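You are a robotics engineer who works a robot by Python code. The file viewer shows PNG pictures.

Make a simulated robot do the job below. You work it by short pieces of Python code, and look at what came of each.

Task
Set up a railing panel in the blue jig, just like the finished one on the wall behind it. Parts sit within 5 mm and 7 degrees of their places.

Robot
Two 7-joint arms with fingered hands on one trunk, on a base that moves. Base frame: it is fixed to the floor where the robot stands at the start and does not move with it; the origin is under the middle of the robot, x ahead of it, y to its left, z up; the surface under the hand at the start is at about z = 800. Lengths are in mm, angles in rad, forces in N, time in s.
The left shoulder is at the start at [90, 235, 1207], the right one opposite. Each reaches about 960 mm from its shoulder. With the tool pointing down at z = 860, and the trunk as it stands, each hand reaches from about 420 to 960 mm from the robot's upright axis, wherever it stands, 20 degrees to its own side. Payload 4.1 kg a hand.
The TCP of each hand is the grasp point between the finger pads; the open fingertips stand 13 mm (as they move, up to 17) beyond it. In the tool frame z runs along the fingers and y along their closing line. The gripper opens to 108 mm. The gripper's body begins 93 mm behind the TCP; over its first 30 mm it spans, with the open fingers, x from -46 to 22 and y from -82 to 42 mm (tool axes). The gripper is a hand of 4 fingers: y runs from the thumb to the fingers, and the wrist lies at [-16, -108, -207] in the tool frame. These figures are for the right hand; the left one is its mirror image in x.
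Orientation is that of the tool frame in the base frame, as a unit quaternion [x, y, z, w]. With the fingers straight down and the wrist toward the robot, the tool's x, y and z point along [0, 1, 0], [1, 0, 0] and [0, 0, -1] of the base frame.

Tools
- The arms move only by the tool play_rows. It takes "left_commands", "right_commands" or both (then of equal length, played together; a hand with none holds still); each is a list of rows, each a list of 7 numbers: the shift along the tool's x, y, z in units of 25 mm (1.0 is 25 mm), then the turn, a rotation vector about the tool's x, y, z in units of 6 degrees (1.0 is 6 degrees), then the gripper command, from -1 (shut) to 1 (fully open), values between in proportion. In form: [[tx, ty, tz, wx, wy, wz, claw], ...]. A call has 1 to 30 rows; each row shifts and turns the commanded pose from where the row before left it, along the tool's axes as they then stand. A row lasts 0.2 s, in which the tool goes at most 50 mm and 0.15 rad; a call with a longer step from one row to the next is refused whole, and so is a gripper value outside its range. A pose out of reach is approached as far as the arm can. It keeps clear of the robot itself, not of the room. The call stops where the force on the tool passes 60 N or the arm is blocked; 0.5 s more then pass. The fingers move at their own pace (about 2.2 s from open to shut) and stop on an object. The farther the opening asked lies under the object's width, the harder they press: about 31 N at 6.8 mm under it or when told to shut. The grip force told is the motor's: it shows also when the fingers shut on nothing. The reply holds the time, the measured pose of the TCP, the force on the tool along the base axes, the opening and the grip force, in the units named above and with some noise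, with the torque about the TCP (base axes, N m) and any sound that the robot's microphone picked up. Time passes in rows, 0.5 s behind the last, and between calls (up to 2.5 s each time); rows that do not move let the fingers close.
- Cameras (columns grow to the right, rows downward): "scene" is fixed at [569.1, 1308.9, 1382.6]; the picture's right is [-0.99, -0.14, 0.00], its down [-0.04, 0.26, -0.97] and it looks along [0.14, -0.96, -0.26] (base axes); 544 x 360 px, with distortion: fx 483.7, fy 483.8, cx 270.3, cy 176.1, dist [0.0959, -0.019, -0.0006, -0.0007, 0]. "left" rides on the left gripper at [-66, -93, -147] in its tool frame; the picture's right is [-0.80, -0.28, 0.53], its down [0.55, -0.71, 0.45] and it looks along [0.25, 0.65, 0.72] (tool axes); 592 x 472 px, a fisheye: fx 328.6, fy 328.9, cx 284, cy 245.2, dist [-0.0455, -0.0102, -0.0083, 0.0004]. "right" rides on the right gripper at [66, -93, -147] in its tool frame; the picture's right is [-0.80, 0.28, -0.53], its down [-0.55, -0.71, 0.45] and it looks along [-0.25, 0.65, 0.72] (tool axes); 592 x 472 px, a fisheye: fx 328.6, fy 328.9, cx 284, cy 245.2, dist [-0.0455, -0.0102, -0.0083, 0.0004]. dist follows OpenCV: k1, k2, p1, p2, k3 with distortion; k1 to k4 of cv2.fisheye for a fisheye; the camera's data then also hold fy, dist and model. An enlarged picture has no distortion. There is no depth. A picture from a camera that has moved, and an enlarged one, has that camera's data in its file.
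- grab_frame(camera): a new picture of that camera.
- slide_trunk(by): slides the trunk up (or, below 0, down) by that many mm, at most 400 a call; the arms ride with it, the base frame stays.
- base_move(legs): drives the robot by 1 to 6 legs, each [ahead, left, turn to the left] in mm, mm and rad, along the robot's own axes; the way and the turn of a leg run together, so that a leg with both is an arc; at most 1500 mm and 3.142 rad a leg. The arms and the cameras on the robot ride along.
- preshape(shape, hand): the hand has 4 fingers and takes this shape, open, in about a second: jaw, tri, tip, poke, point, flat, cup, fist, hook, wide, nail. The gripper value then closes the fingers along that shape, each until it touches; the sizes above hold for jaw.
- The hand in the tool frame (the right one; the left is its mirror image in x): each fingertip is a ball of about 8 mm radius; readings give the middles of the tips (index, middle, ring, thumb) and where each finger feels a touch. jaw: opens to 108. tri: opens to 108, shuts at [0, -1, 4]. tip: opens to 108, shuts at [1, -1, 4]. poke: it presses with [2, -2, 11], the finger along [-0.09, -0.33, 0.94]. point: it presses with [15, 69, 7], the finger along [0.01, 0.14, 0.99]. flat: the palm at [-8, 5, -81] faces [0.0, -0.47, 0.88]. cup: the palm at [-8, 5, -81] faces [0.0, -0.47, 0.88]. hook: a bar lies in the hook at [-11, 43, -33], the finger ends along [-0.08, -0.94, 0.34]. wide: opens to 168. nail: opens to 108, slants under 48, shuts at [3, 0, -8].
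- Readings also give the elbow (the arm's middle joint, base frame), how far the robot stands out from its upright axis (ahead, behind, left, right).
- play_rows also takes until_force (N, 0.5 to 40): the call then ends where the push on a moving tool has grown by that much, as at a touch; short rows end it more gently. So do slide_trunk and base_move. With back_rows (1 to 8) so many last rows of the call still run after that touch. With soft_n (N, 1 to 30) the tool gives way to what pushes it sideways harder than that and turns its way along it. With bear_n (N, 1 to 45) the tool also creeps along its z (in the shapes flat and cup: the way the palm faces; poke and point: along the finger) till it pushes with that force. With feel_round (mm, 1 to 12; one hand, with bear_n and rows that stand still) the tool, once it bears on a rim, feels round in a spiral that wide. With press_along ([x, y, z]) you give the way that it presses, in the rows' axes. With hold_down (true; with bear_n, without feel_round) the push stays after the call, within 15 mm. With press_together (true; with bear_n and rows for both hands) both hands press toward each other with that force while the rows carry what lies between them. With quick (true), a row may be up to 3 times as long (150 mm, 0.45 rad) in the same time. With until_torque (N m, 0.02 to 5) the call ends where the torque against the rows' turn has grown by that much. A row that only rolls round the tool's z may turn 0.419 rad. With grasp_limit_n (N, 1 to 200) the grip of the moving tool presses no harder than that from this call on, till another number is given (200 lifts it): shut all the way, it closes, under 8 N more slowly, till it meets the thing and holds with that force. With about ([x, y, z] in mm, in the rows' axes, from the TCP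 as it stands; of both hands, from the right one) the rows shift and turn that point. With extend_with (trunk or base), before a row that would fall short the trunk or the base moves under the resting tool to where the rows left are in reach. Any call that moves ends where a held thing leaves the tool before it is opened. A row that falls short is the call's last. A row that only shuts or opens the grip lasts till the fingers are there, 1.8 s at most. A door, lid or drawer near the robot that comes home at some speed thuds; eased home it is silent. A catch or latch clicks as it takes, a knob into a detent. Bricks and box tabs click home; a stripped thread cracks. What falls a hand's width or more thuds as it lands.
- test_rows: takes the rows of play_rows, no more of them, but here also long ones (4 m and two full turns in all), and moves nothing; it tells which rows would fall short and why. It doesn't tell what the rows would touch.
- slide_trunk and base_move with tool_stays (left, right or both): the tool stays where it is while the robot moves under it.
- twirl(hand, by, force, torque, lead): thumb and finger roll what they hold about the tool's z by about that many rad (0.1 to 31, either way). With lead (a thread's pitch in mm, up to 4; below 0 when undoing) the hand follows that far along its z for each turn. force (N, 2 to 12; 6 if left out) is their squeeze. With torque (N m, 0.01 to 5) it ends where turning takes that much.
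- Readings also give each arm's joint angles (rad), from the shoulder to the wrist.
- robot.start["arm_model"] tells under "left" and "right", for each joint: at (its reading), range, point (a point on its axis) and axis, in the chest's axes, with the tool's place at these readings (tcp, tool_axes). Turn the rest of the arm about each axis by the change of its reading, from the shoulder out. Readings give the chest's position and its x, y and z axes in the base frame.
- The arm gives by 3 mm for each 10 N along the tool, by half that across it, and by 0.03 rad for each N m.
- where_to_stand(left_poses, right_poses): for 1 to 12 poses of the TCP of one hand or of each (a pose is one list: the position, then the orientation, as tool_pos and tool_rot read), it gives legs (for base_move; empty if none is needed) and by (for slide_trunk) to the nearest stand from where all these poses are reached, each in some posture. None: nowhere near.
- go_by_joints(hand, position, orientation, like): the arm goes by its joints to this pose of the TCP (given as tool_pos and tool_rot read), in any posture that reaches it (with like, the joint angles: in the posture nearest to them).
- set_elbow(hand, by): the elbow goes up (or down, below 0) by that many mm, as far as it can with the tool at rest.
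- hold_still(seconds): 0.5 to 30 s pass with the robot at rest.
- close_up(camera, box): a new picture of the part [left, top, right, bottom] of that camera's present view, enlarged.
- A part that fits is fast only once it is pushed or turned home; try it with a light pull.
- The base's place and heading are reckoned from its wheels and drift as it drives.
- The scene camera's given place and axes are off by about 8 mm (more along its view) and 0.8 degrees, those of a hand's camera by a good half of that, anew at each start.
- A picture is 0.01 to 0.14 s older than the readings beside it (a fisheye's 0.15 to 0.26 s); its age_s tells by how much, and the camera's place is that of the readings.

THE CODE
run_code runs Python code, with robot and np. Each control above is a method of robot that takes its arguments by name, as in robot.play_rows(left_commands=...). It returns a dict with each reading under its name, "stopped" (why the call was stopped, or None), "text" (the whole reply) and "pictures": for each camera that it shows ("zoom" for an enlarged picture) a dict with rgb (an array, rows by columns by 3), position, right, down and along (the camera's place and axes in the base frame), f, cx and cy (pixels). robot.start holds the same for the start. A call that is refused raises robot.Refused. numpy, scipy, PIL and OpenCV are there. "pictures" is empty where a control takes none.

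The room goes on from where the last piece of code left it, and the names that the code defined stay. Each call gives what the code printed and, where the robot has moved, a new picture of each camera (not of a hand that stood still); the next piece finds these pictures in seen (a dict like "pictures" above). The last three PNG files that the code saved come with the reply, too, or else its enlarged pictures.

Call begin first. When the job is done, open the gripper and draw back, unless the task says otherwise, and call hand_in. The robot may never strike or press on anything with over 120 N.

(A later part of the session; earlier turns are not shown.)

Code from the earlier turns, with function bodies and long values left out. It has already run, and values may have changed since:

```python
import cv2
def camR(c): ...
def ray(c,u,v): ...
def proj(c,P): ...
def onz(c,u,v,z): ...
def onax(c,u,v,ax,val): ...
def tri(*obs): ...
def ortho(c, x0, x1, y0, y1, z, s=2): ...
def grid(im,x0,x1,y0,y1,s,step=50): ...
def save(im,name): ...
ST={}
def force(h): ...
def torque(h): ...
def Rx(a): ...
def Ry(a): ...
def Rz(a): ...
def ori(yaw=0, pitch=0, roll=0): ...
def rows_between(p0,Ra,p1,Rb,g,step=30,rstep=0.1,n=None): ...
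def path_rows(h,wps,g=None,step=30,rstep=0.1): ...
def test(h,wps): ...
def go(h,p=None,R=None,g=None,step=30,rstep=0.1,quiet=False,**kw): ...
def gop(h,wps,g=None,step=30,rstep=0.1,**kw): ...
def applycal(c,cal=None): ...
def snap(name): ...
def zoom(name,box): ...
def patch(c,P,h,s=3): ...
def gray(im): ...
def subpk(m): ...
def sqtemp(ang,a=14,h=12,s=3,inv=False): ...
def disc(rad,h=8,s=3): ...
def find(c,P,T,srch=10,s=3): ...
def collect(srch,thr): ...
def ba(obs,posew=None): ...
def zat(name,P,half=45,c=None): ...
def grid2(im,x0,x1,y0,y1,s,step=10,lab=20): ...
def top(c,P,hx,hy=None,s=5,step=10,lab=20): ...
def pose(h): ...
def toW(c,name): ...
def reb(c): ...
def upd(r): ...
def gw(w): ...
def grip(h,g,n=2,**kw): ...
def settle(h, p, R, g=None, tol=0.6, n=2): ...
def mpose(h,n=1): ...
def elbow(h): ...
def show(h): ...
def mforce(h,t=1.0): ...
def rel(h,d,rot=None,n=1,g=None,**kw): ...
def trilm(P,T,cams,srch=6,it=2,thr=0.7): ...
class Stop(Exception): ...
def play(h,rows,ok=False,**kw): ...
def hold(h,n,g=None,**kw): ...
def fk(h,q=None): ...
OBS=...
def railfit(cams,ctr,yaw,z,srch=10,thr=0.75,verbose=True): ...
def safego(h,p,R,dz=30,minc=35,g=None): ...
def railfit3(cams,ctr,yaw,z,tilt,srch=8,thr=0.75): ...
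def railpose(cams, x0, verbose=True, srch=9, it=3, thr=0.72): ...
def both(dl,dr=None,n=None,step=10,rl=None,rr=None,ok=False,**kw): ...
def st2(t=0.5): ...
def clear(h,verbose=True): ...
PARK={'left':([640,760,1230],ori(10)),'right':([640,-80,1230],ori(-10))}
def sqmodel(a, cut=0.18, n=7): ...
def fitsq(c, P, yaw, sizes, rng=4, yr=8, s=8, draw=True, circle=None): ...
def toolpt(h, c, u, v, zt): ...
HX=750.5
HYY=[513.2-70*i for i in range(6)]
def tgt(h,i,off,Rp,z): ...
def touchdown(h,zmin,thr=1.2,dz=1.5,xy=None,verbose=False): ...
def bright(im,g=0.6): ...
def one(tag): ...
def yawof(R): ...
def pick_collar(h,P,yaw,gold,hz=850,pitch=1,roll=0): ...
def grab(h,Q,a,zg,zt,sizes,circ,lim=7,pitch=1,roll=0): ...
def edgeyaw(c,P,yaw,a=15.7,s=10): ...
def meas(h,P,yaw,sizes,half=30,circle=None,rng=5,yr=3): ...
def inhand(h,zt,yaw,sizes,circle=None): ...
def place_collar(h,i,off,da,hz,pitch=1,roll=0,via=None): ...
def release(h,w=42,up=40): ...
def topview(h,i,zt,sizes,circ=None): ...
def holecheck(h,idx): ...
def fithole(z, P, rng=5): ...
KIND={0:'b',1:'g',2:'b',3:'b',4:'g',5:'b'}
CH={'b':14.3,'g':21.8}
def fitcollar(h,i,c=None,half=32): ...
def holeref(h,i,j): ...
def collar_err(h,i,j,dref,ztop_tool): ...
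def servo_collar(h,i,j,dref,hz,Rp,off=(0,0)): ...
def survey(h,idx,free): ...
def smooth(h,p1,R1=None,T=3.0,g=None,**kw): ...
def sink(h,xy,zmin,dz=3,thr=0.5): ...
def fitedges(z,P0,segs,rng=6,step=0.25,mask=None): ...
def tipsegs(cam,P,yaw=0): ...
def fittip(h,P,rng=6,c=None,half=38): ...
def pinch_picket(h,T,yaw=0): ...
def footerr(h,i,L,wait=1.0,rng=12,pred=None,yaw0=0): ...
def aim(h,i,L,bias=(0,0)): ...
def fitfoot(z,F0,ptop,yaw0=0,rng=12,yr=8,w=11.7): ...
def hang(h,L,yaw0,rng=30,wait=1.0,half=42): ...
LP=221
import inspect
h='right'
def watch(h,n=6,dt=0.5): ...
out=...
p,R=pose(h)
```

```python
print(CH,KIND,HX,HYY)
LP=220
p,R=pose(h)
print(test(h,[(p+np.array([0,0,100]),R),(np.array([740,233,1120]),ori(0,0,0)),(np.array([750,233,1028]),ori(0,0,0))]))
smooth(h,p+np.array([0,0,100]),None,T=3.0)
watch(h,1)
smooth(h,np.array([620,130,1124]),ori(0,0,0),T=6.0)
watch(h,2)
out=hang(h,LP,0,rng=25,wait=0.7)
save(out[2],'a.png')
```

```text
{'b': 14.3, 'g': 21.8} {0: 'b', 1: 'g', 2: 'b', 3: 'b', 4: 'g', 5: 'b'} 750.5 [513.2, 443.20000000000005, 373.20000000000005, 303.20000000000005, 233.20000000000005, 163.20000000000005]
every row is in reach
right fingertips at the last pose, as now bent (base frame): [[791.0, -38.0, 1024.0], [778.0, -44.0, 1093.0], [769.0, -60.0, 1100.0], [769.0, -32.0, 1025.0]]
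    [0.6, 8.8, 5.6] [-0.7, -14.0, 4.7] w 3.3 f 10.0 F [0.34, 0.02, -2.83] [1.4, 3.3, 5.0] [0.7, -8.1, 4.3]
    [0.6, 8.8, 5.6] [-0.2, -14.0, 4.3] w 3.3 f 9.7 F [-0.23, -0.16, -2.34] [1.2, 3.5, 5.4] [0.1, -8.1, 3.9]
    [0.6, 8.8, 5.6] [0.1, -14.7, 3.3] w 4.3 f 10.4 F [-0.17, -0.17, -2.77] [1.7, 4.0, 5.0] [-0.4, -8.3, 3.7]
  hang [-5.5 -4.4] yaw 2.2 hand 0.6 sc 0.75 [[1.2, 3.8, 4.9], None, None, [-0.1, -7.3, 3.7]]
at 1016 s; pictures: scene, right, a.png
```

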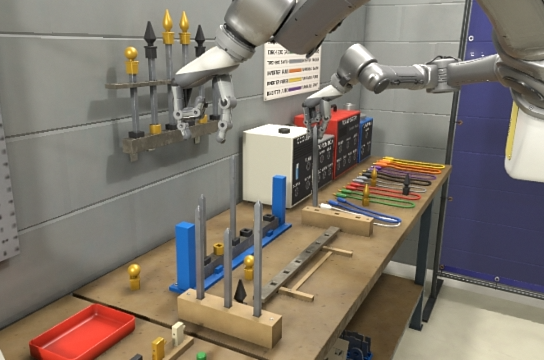

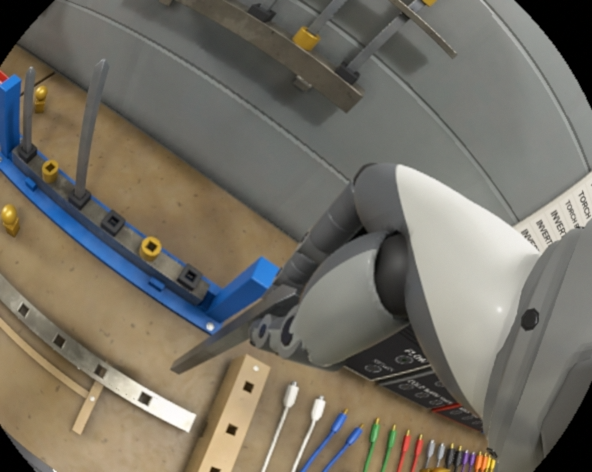

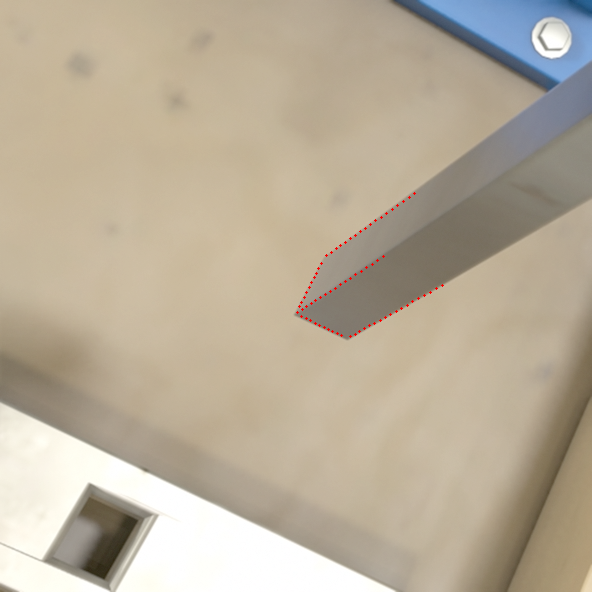

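```python
smooth(h,np.array([751,235,1112]),ori(-1,1.2,0),T=5.0)
clear(h)
m=footerr(h,4,LP,wait=1.5)
m=footerr(h,4,LP,wait=0.7)
m=footerr(h,4,LP,wait=0.7)
save(m['im'],'a.png')
```

```text
clear right [(143, 'palm', 'P2'), (170, 'cam', 'P2'), (197, 'wrist', 'P2')]
  foot err [-5.3 -1.8] pred [1.3 1.6] hang [-6.6 -3.4] yaw 1.5 sc 0.7 gap 28.6 collar [-0.4 -0.3] Fz -2.57
  foot err [-1.7 -1.7] pred [1.6 1.7] hang [-3.3 -3.4] yaw 0.8 sc 0.68 gap 28.6 collar [-0.8 -0.4] Fz -2.85
  foot err [-0.5 -0.9] pred [1.6 1.9] hang [-2.1 -2.8] yaw 0.0 sc 0.65 gap 28.6 collar [-0.8 -0.6] Fz -2.83
at 1024 s; pictures: scene, right, a.png
```

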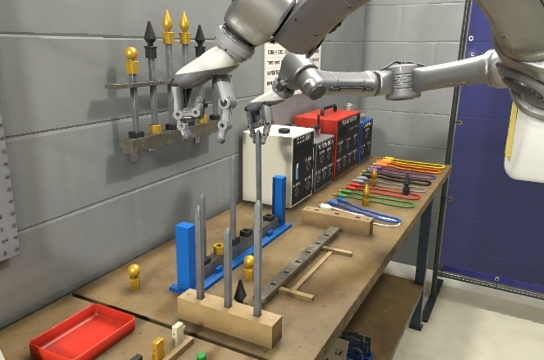

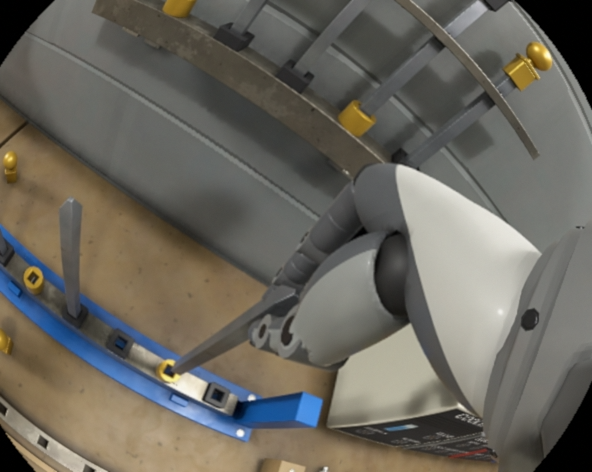

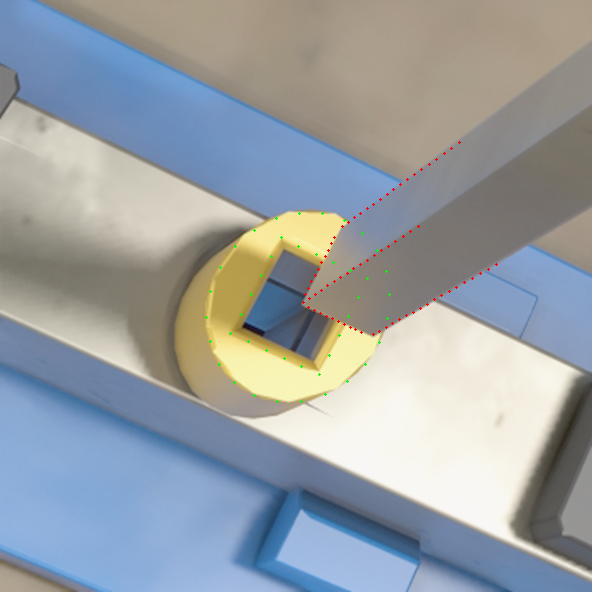

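```python
smooth(h,pose(h)[0]+np.array([1.5,1.3,-19]),None,T=2.4)
E=[]
for k in range(6):
    m=footerr(h,4,LP,wait=0.6 if k else 2.0); E.append(m['e'])
print(np.mean(E,0),np.std(E,0))
save(m['im'],'a.png')
```

```text
foot err [-1.4  0.4] pred [0.5 4.8] hang [-1.9 -4.4] yaw 0.8 sc 0.69 gap 8.3 collar [ 1.5 -2.4] Fz -2.77
  foot err [-0.4  0.4] pred [0.5 4.6] hang [-0.9 -4.2] yaw 0.8 sc 0.67 gap 8.4 collar [ 1.5 -2.2] Fz -2.49
  foot err [0.4 0.4] pred [0.8 4.6] hang [-0.4 -4.2] yaw 0.0 sc 0.68 gap 8.4 collar [ 1.2 -2.2] Fz -2.42
  foot err [-3.8  0.4] pred [0.8 4.6] hang [-4.6 -4.2] yaw 0.8 sc 0.71 gap 8.4 collar [ 1.2 -2.2] Fz -2.9
  foot err [-1.6  0.3] pred [0.5 4.6] hang [-2.1 -4.3] yaw 1.5 sc 0.68 gap 8.4 collar [ 1.5 -2.2] Fz -2.56
  foot err [-1.4  0.7] pred [0.5 4.8] hang [-1.9 -4.1] yaw 0.8 sc 0.68 gap 8.3 collar [ 1.5 -2.4] Fz -2.93
[-1.34  0.42] [1.29 0.11]
at 1032 s; pictures: scene, right, a.png
```

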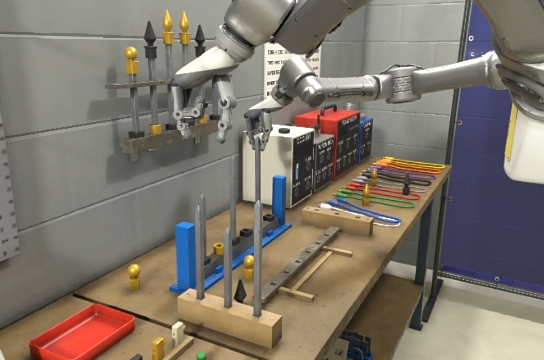

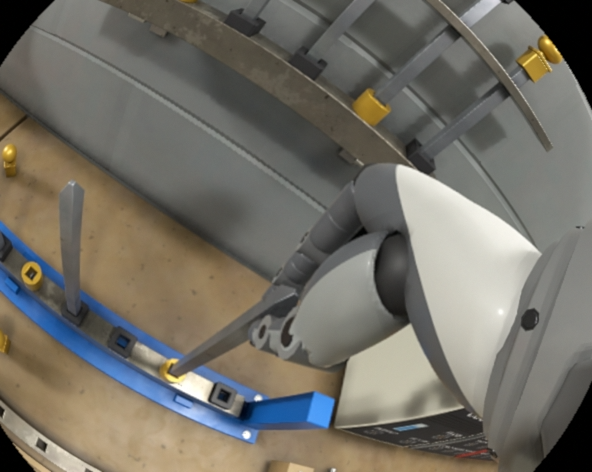

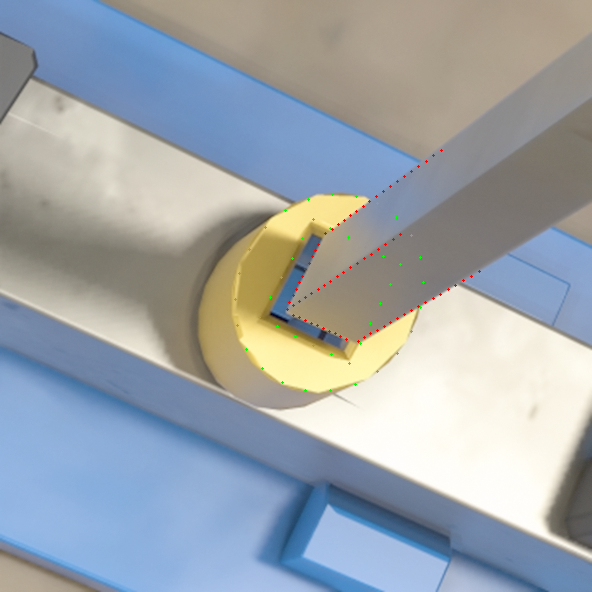

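```python
rel(h,[1.3,-0.3,-4],n=3)
m=footerr(h,4,LP,wait=1.0)
m=footerr(h,4,LP,wait=0.5)
rel(h,[0,0,-7],n=3)
F=mforce(h,0.7); print(pose(h)[0],F)
z=zat('right',np.array([HX,HYY[4],865]),35)
save(bright(z['rgb']) if False else z['rgb'],'a.png')
```

```text
foot err [-0.5  0.2] pred [0.8 5.2] hang [-1.3 -5. ] yaw 0.8 sc 0.7 gap 5.5 collar [ 2.  -2.5] Fz -2.62
  foot err [-0.5  0.2] pred [0.8 5.2] hang [-1.3 -5. ] yaw 0.8 sc 0.7 gap 5.5 collar [ 2.  -2.5] Fz -3.04
[ 753.84  234.53 1087.4 ] [0.29 0.06 3.9 ]
at 1037 s; pictures: scene, right, a.png
```

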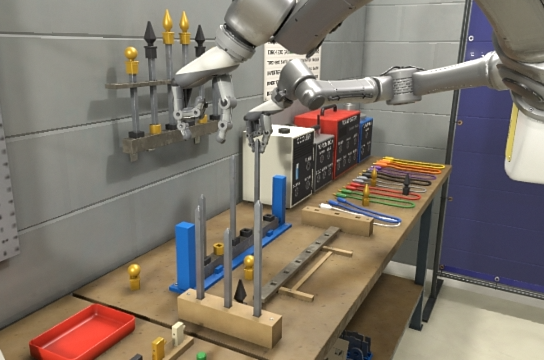

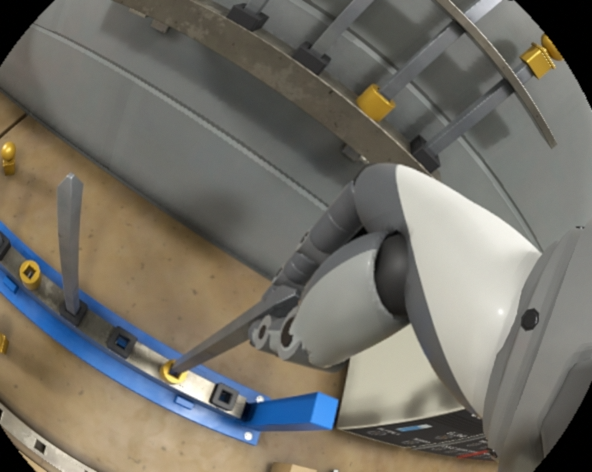

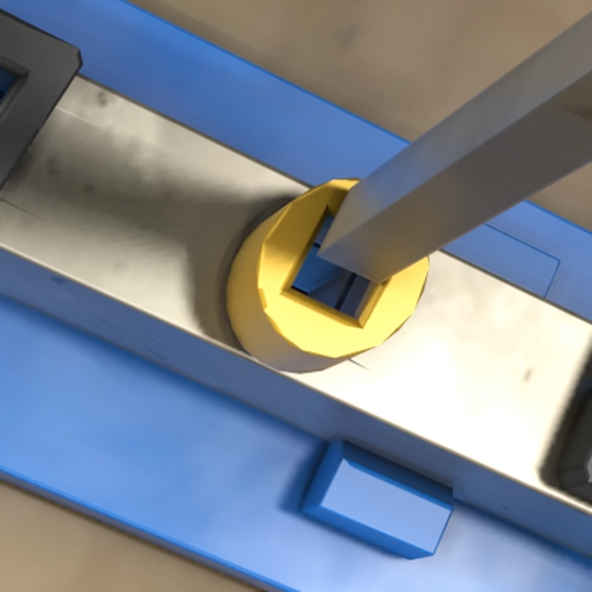

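```python
LP=pose(h)[0][2]-865.1
m=footerr(h,4,LP,wait=0.5)
im0=m['im']
rel(h,[0,0,2],n=2)
print(pose(h)[0],mforce(h,0.7))
LP=223
m=footerr(h,4,pose(h)[0][2]-865.1,wait=0.5)
save(np.hstack([im0,m['im']]),'a.png')
```

```text
foot err [ 5.7 -0.1] pred [2.1 3.5] hang [ 3.6 -3.6] yaw 0.8 sc 0.57 gap 0.0 collar [ 1.4 -2.1] Fz 3.68
[ 753.52  234.84 1087.5 ] [0.14 0.26 3.01]
  foot err [5.7 0. ] pred [2.2 3.7] hang [ 3.5 -3.7] yaw 1.5 sc 0.57 gap 0.1 collar [ 1.2 -2.2] Fz 2.53
at 1039 s; pictures: scene, a.png
```

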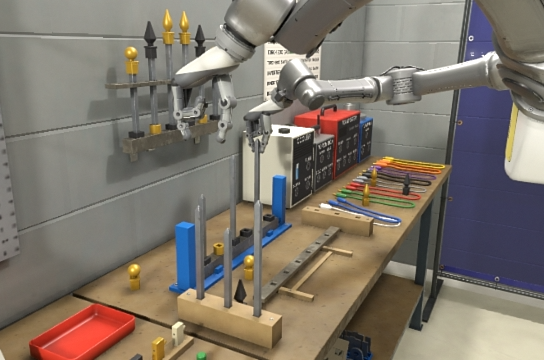

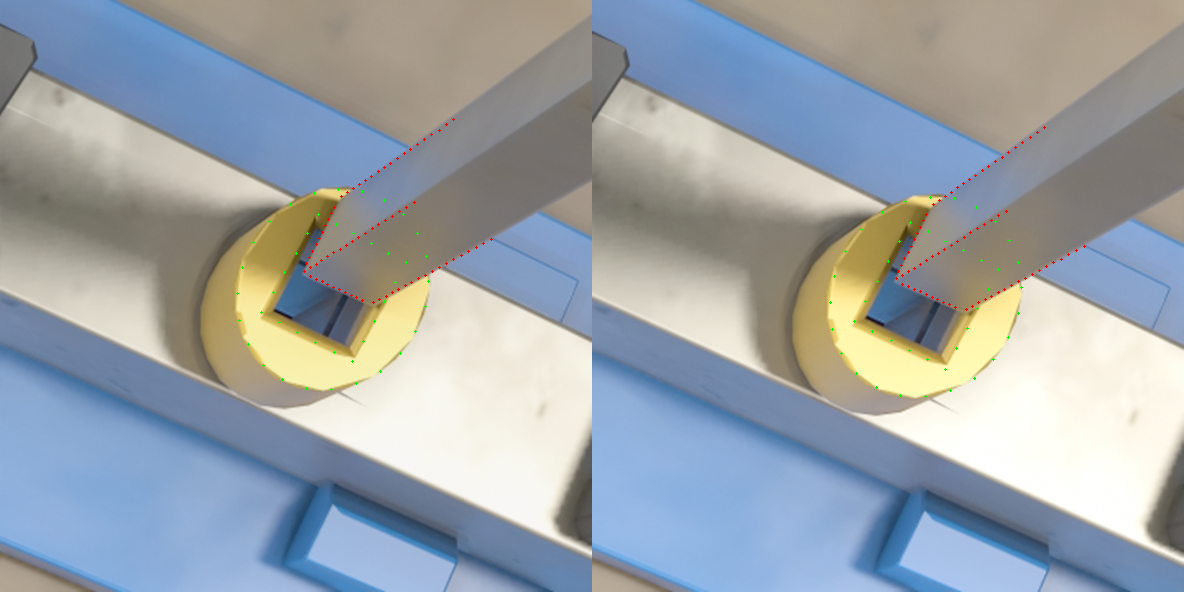

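```python
rel(h,[-1.5,0,1],n=2)
for k in range(6):
    F=mforce(h,0.6); print(pose(h)[0],F)
    if F[2]<-1.9: break
    rel(h,[0,0,1],n=1)
LP=pose(h)[0][2]-866
print(LP)
for k in range(3):
    m=footerr(h,4,LP,wait=0.6)
save(m['im'],'a.png')
```

```text
[ 752.23  234.28 1089.  ] [-0.37 -0.04  0.65]
[ 751.95  234.5  1089.3 ] [-0.33 -0.17 -2.19]
223.29999999999995
  foot err [ 5.2 -0.1] pred [0.8 4.9] hang [ 4.4 -5. ] yaw 1.5 sc 0.62 gap 0.9 collar [ 0.6 -3.6] Fz -1.97
  foot err [5.  0.1] pred [0.8 5.1] hang [ 4.2 -5. ] yaw 2.2 sc 0.62 gap 0.9 collar [ 0.8 -3.8] Fz -1.99
  foot err [ 5.2 -0. ] pred [0.9 5.1] hang [ 4.3 -5.1] yaw 2.2 sc 0.62 gap 0.9 collar [ 0.6 -3.8] Fz -1.91
at 1044 s; pictures: scene, a.png
```

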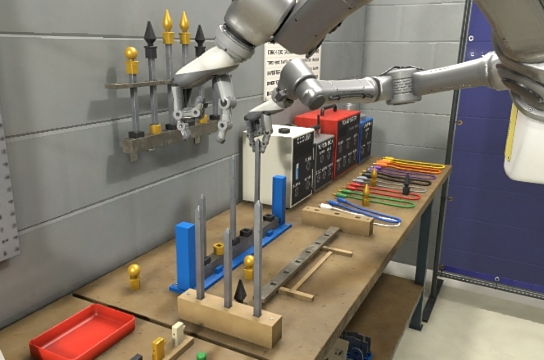

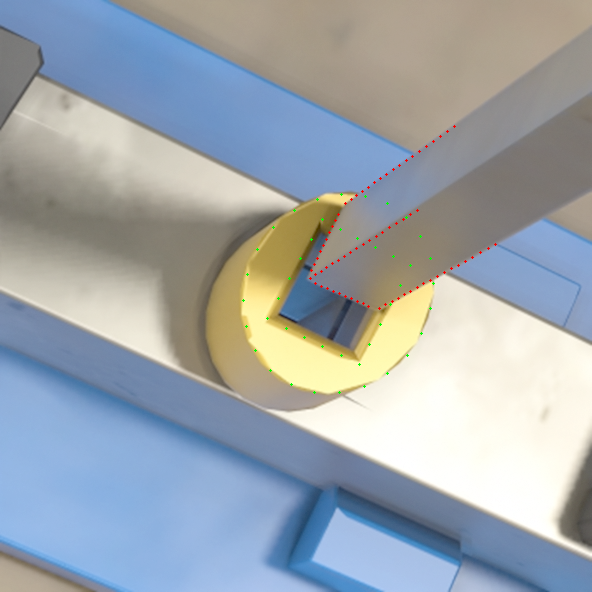

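```python
rel(h,[-3,0,0.5],n=3)
print(pose(h)[0])
for k in range(3):
    m=footerr(h,4,pose(h)[0][2]-865.6,wait=0.6)
save(m['im'],'a.png')
```

```text
[ 750.18  234.41 1087.8 ]
  foot err [-2.1 -0.4] pred [-0.8  3. ] hang [-1.3 -3.4] yaw 0.0 sc 0.69 gap 0.6 collar [ 0.6 -1.8] Fz -2.52
  foot err [-2.2 -0.1] pred [-1.   3.4] hang [-1.2 -3.5] yaw 0.8 sc 0.69 gap 0.6 collar [ 0.5 -1.9] Fz -2.7
  foot err [-2.1 -0.2] pred [-1.1  3.2] hang [-1.  -3.4] yaw 0.0 sc 0.68 gap 0.4 collar [ 0.6 -1.8] Fz -2.67
at 1047 s; pictures: scene, a.png
```

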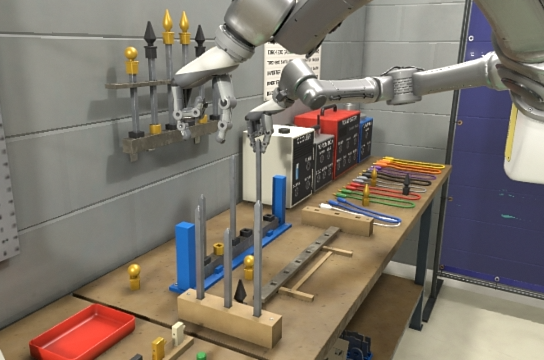

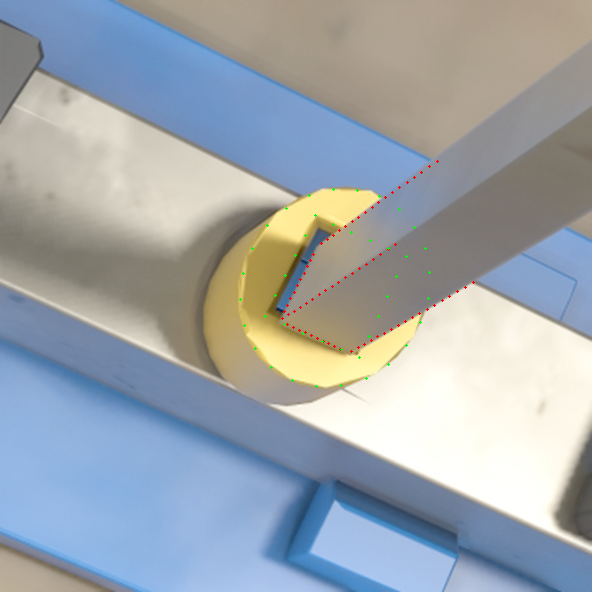

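```python
rel(h,[1.5,0,-1],n=2)
print(pose(h)[0],mforce(h,0.6))
rel(h,[0,0,-3],n=2)
print(pose(h)[0],mforce(h,0.6))
z=zat('right',np.array([HX,HYY[4],865]),35)
save(z['rgb'],'a.png')
```

```text
[ 751.86  235.95 1088.  ] [-0.2   0.31 -2.79]
[ 750.49  234.73 1084.4 ] [ 0.04  0.03 -2.19]
at 1050 s; pictures: scene, right, a.png
```

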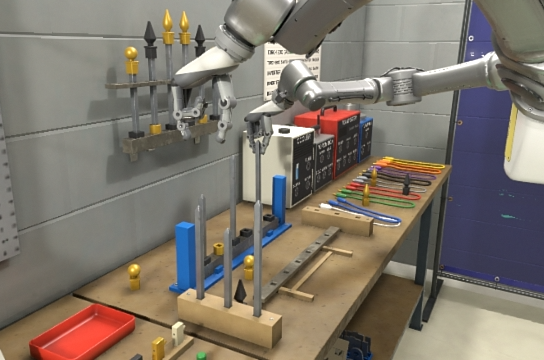

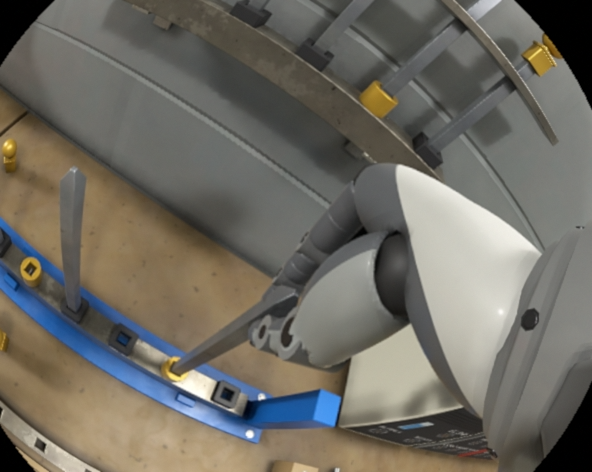

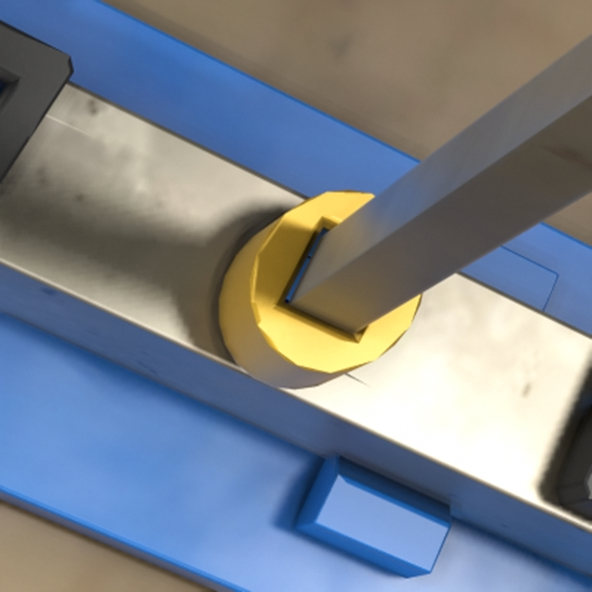

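```python
LP=223
r=sink(h,(751,232),1028,3,0.5)
print(r,pose(h)[0],pose(h)[0][2]-LP)
z=zat('right',np.array([HX,HYY[4],865]),40)
save(z['rgb'],'a.png')
```

```text
[ 752.   234.9 1080.1] [-0.1 -0.1 -2.5]
   [ 751.   232.7 1077.6] [-0.6  0.1 -2.9]
   [ 751.7  233.7 1075.3] [-0.3 -0.4 -2.5]
   [ 751.   233.  1070.6] [ 0.1  0.1 -2.8]
   [ 750.9  232.3 1069.3] [ 0.1  0.4 -2.6]
   [ 751.3  231.1 1066. ] [-0.6  0.1 -3.1]
   [ 751.3  230.8 1062.9] [ 0.2 -0.1 -2.6]
   [ 749.6  231.5 1059.7] [ 0.2  0.  -2.5]
   [ 751.3  233.  1057.1] [ 0.  -0.1 -2.6]
   [ 751.   232.  1054.7] [ 0.4  0.3 -2.4]
   [ 751.6  232.8 1050.3] [ 0.1 -0.2 -2.6]
   [ 751.1  231.2 1047.2] [-0.1  0.1 -2.8]
   [ 751.2  232.2 1044.7] [ 0.1 -0.  -2.8]
   [ 750.2  232.2 1040.9] [ 0.3  0.1 -2.7]
   [ 752.4  233.8 1039.3] [ 0.   0.  -2.7]
   [ 751.5  231.2 1035.4] [-0.2 -0.2 -3. ]
   [ 750.9  231.7 1032.7] [ 0.3  0.2 -2.9]
   [ 750.7  230.6 1031.5] [0.1 0.1 1. ]
True [ 750.68  230.56 1031.5 ] 808.5
at 1072 s; pictures: scene, right, a.png
```

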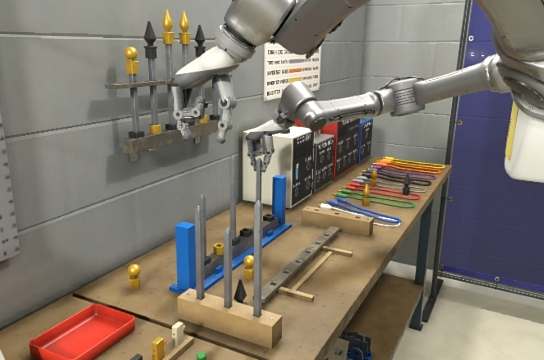

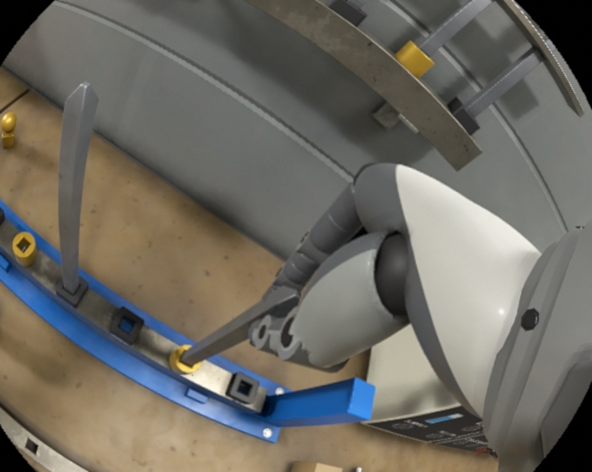

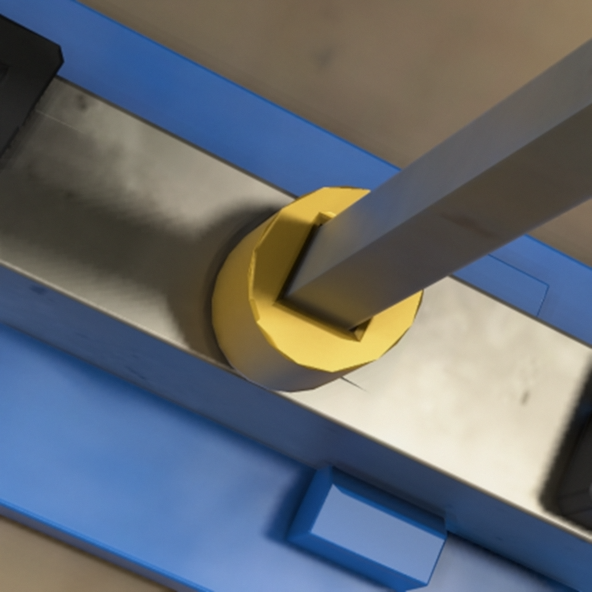

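```python
rel(h,[0,1.5,1],n=1)
print(pose(h)[0],mforce(h,0.5))
hold(h,6,gw(36),ok=True)
print(ST['right_width'],ST['right_fingertips'],ST.get('right_touch'))
rel(h,[0,0,70],n=7,ok=True)
OBS['P4']=(750.5,233,1062,8)
show(h)
P,sc,im=fittip(h,np.array([750.5,233.2,1062.]))
print(P,sc); save(im,'a.png')
```

```text
[ 751.54  232.03 1031.3 ] [ 0.59  0.26 -1.53]
33.4 [[0.2, 25.5, 5.1], [-9.1, -3.9, -51.0], [-26.9, -7.7, -60.5], [-2.2, -26.0, 3.4]] None
right: p=[ 748.8  234.7 1102.4] ypr=-1.2,1.3,0.2 F=[ 0.5 -0.2 -0.1] T=[-0.02  0.02 -0.01] w=33.2 gf=0.1 elb=[ 413.  -43. 1267.] stop=None
[ 751.25  231.7  1062.  ] 0.7682081426714918
at 1077 s; pictures: scene, right, a.png
```

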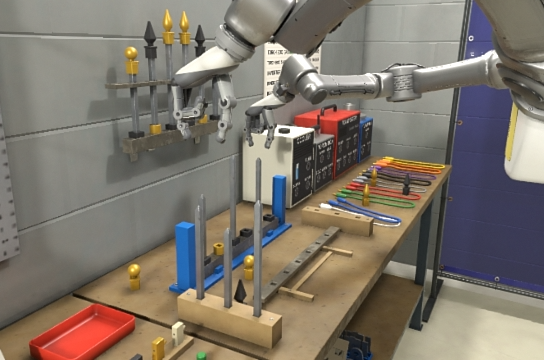

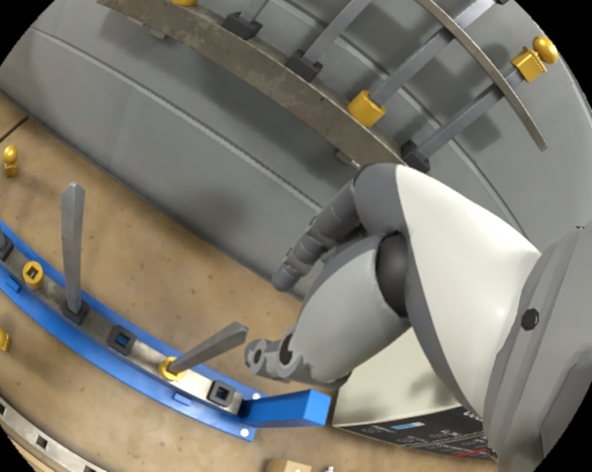

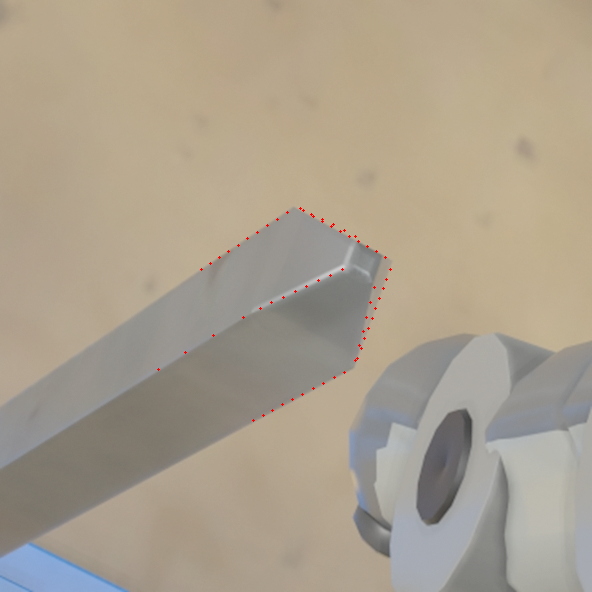

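```python
print(PARK)
print(test('right',[(np.array([740,200,1200]),ori(0,0,0)),(np.array([600,-150,1230]),ori(0,0,0))]))
gop('right',[(np.array([740,200,1200]),ori(0,0,0)),(np.array([600,-150,1230]),ori(0,0,0))])
show('right')
h='left'
print(test('left',[(np.array([510,668,1160]),ori(0,0,0)),(np.array([510,668,1062]),ori(0,0,0)),(np.array([510,668,1170]),ori(0,0,0)),(np.array([640,400,1170]),ori(0,0,0)),(np.array([750,303,1160]),ori(0,0,0)),(np.array([750,303,1066]),ori(0,0,0))]))
print(test('left',[(np.array([750,163,1100]),ori(0,0,0)),(np.array([750,163,995]),ori(0,0,0))]))
```

```text
{'left': ([640, 760, 1230], array([[-0.17,  0.98,  0.  ],
       [ 0.98,  0.17,  0.  ],
       [ 0.  ,  0.  , -1.  ]])), 'right': ([640, -80, 1230], array([[ 0.17,  0.98,  0.  ],
       [ 0.98, -0.17,  0.  ],
       [ 0.  ,  0.  , -1.  ]]))}
every row is in reach
right fingertips at the last pose, as now bent (base frame): [[540.0, -360.0, 1225.0], [509.0, -358.0, 1280.0], [499.0, -373.0, 1290.0], [491.0, -344.0, 1226.0]]
right: p=[ 599.2 -152.1 1230.1] ypr=0.1,0.2,0.0 F=[-0.3  0.4  0.5] T=[0.02 0.04 0.  ] w=33.2 gf=0.0 elb=[ 157. -264. 1400.] stop=None
right: p=[ 599.2 -152.1 1230.1] ypr=0.1,0.2,0.0 F=[-0.3  0.4  0.5] T=[0.02 0.04 0.  ] w=33.2 gf=0.0 elb=[ 157. -264. 1400.] stop=None
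every row is in reach
left fingertips at the last pose, as now bent (base frame): [[837.0, 20.0, 1063.0], [807.0, 40.0, 1118.0], [809.0, 58.0, 1127.0], [778.0, 43.0, 1064.0]]
every row is in reach
left fingertips at the last pose, as now bent (base frame): [[791.0, -113.0, 992.0], [761.0, -93.0, 1047.0], [763.0, -74.0, 1056.0], [733.0, -89.0, 993.0]]
at 1082 s; pictures: scene, right
```

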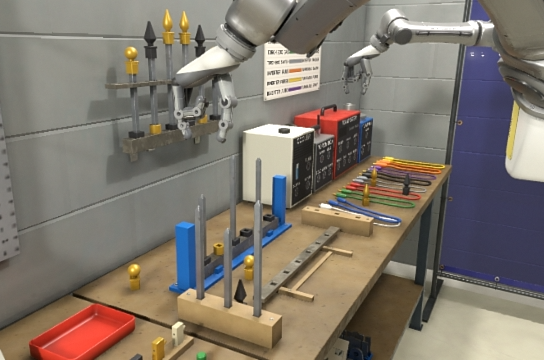

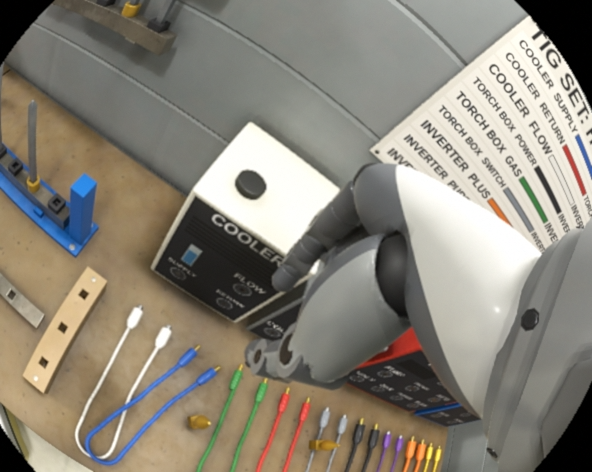

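```python
go(h,np.array([510,668,1200]),ori(0,0,0),g=gw(40))
go(h,np.array([510,668,1138]),ori(0,0,0),step=15)
upd(robot.hold_still(seconds=0.7))
ims=[]
for nm,P0 in (('L3',[510,668,1093.5]),('L2',[580,668,1023.5]),('L1',[650,668,1058.5])):
    P,sc,im=fittip(h,np.array(P0),rng=9); print(nm,P,sc); ims.append(im)
save(np.hstack(ims),'a.png')
```

```text
left: p=[ 509.5  669.1 1201.7] ypr=0.3,0.3,-0.1 F=[1.3 0.9 0.3] T=[-0.04  0.03  0.  ] w=39.9 gf=0.1 elb=[ 163.  924. 1491.] stop=None
left: p=[ 508.8  667.6 1136.9] ypr=-0.2,-0.5,-0.2 F=[-0.4  0.1 -0.3] T=[-0.01 -0.03 -0.03] w=39.9 gf=0.1 elb=[ 184.  922. 1478.] stop=None
L3 [ 509.5   661.75 1093.5 ] 0.6514683580953494
L2 [ 578.5  662.  1023.5] 0.7085104905052947
L1 [ 646.75  661.75 1058.5 ] 0.6554189723249905
at 1086 s; pictures: scene, left, a.png
```

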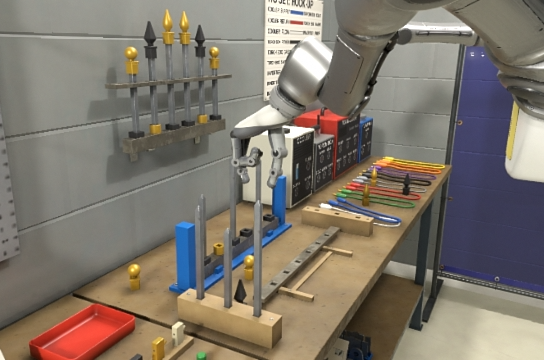

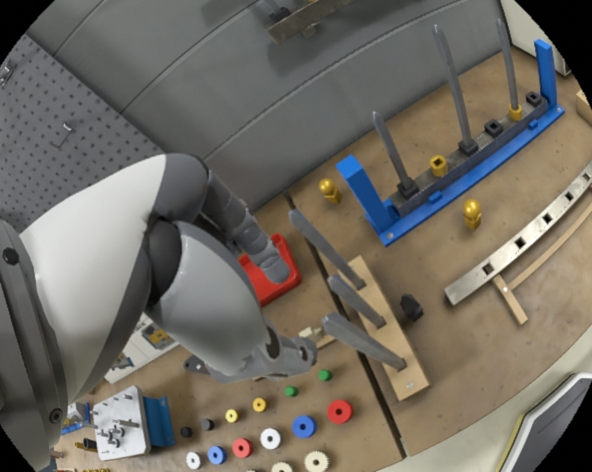

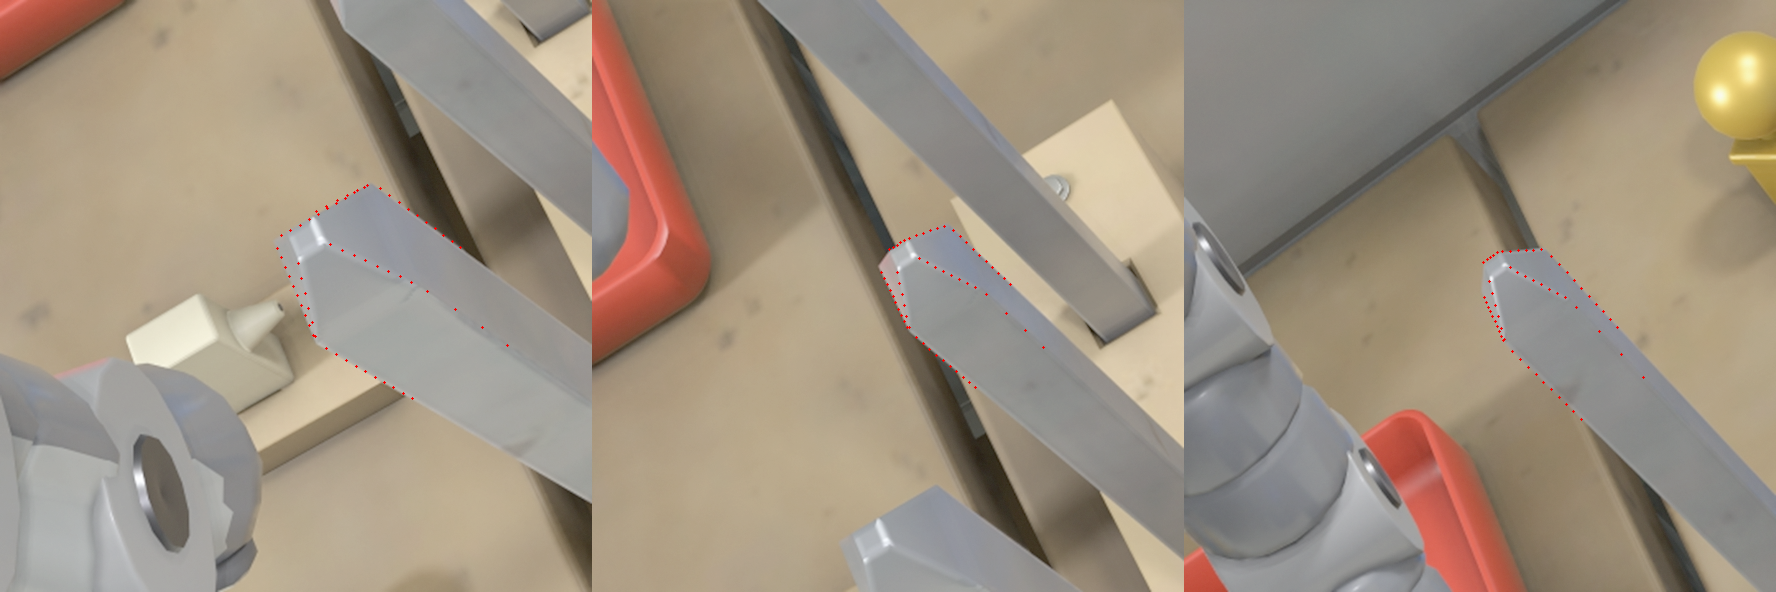

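```python
T=np.array([509.5,662,1093.5])
go(h,np.array([509,662,1120]),ori(0,0,0),step=10,quiet=True)
upd(robot.hold_still(seconds=0.5))
P,sc,im=fittip(h,T,rng=6); print(P,sc,pose(h)[0])
T=P
go(h,np.array([T[0]-0.5,T[1],1063]),ori(0,0,0),step=10,quiet=True)
settle(h,np.array([T[0]-0.5,T[1],1063]),ori(0,0,0),n=3,tol=0.9)
show(h); clear(h)
upd(robot.hold_still(seconds=0.5))
P,sc,im=fittip(h,T,rng=6); p,R=pose(h); print(P,sc,p,R.T@(P-p))
z=zat(h,p+np.array([0,0,10]),110)
im2=z['rgb'].copy()
for ft in (ST[h+'_fingertips'][0],ST[h+'_fingertips'][3]):
    C=p+R@np.array(ft)
    q=proj(z,C[None])[0]; d=np.linalg.norm(C-z['position'])
    cv2.circle(im2,(int(q[0]),int(q[1])),int(z['f']*8/d),(255,0,0),1)
save(np.hstack([im,im2]),'a.png')
```

```text
[ 511.5  662.5 1093.5] 0.6161410999897515 [ 508.96  661.36 1119.4 ]
left: p=[ 510.6  662.8 1063.6] ypr=-0.1,0.1,-0.2 F=[ 0.1  0.  -0.1] T=[-0.02 -0.02  0.02] w=39.9 gf=0.0 elb=[ 224.  915. 1447.] stop=None
   clear left [(34, 'palm', 'L3'), (105, 'wrist', 'L3'), (122, 'palm', 'L2')]
[ 509.25  660.25 1093.5 ] 0.5793265578999842 [ 510.46  662.84 1063.5 ] [ -2.76  -1.17 -29.99]
at 1093 s; pictures: scene, left, a.png
```

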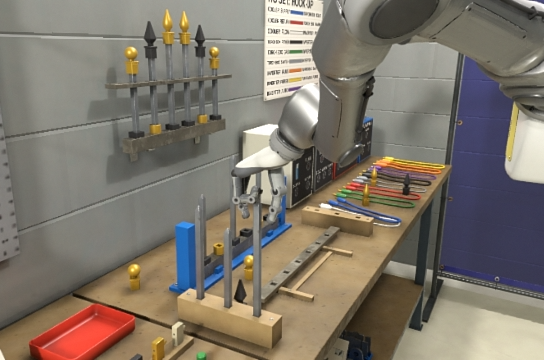

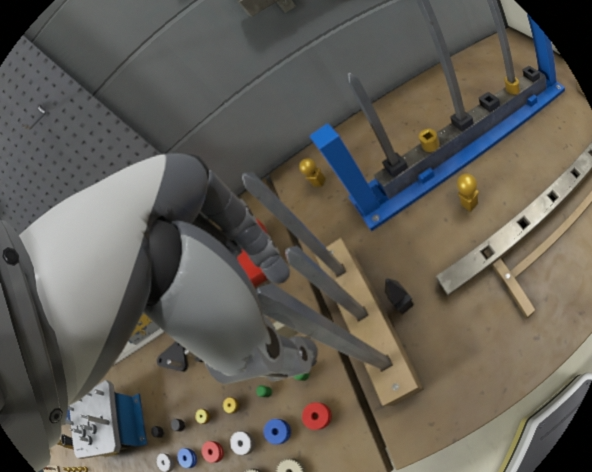

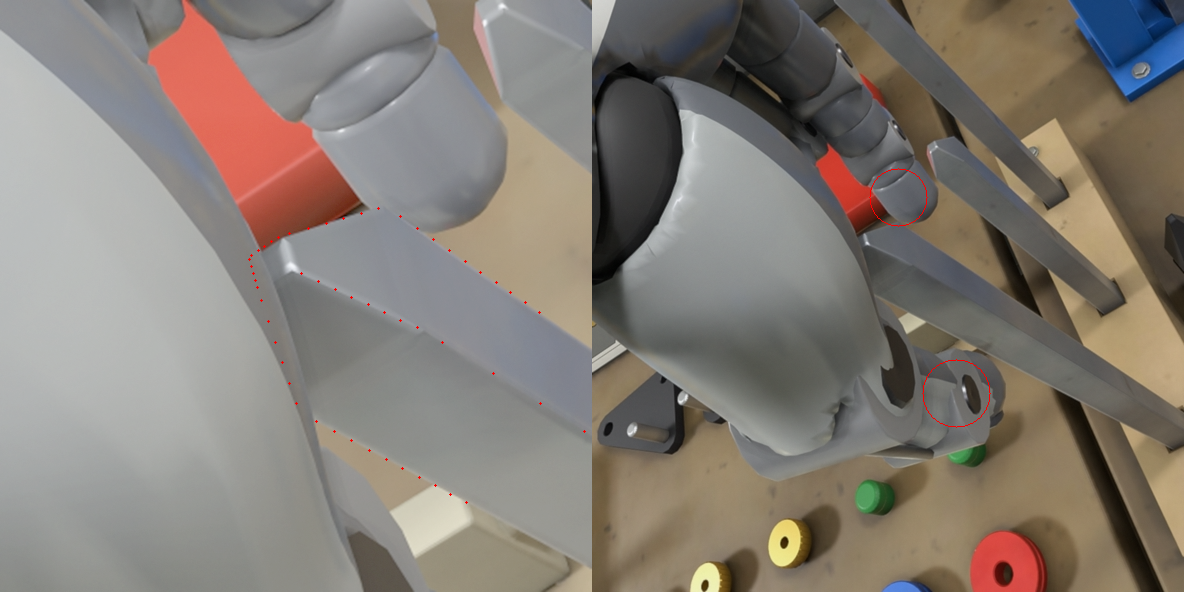

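```python
rel(h,[0,-1.2,0],n=1)
upd(robot.hold_still(seconds=0.5))
P,sc,im=fittip(h,T,rng=6); p,R=pose(h); print(P,sc,p,R.T@(P-p))
hold(h,8,-1,grasp_limit_n=13)
zg=pose(h)[0][2]
watch(h,3)
P,sc,im=fittip(h,T,rng=6); p,R=pose(h); print(P,sc,p,R.T@(P-p))
def tipview(h,half=60):
    p,R=pose(h)
    z=zat(h,p+np.array([0,0,8]),half)
    im2=z['rgb'].copy()
    for ft in (ST[h+'_fingertips'][0],ST[h+'_fingertips'][3]):
        C=p+R@np.array(ft)
        q=proj(z,C[None])[0]; d=np.linalg.norm(C-z['position'])
        cv2.circle(im2,(int(q[0]),int(q[1])),int(z['f']*8/d),(255,0,0),1)
    return im2
save(np.hstack([im,tipview(h),tipview('right',90)]),'a.png')
```

```text
[ 509.25  660.5  1093.5 ] 0.5460566573715654 [ 510.59  662.47 1063.5 ] [ -2.14  -1.31 -29.99]
    [-1.4, 9.7, 4.1] [0.1, -11.7, 2.7] w 7.2 f 12.7 F [0.2, -0.12, 0.03] [-0.6, 5.4, 3.5] [-0.1, -7.5, 3.1]
    [-1.4, 9.7, 4.1] [0.1, -11.7, 2.7] w 7.5 f 13.4 F [-0.05, -0.52, 0.18] [-0.4, 4.9, 3.8] [-0.3, -7.2, 3.1]
    [-1.4, 9.7, 4.1] [0.1, -11.7, 2.7] w 7.4 f 12.5 F [-0.03, -0.49, 0.14] [-1.6, 4.9, 4.3] [0.6, -6.9, 3.4]
[ 509.   660.5 1093.5] 0.43072472444623455 [ 510.78  662.53 1063.  ] [ -2.21  -1.75 -30.49]
at 1099 s; pictures: scene, left, a.png
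```

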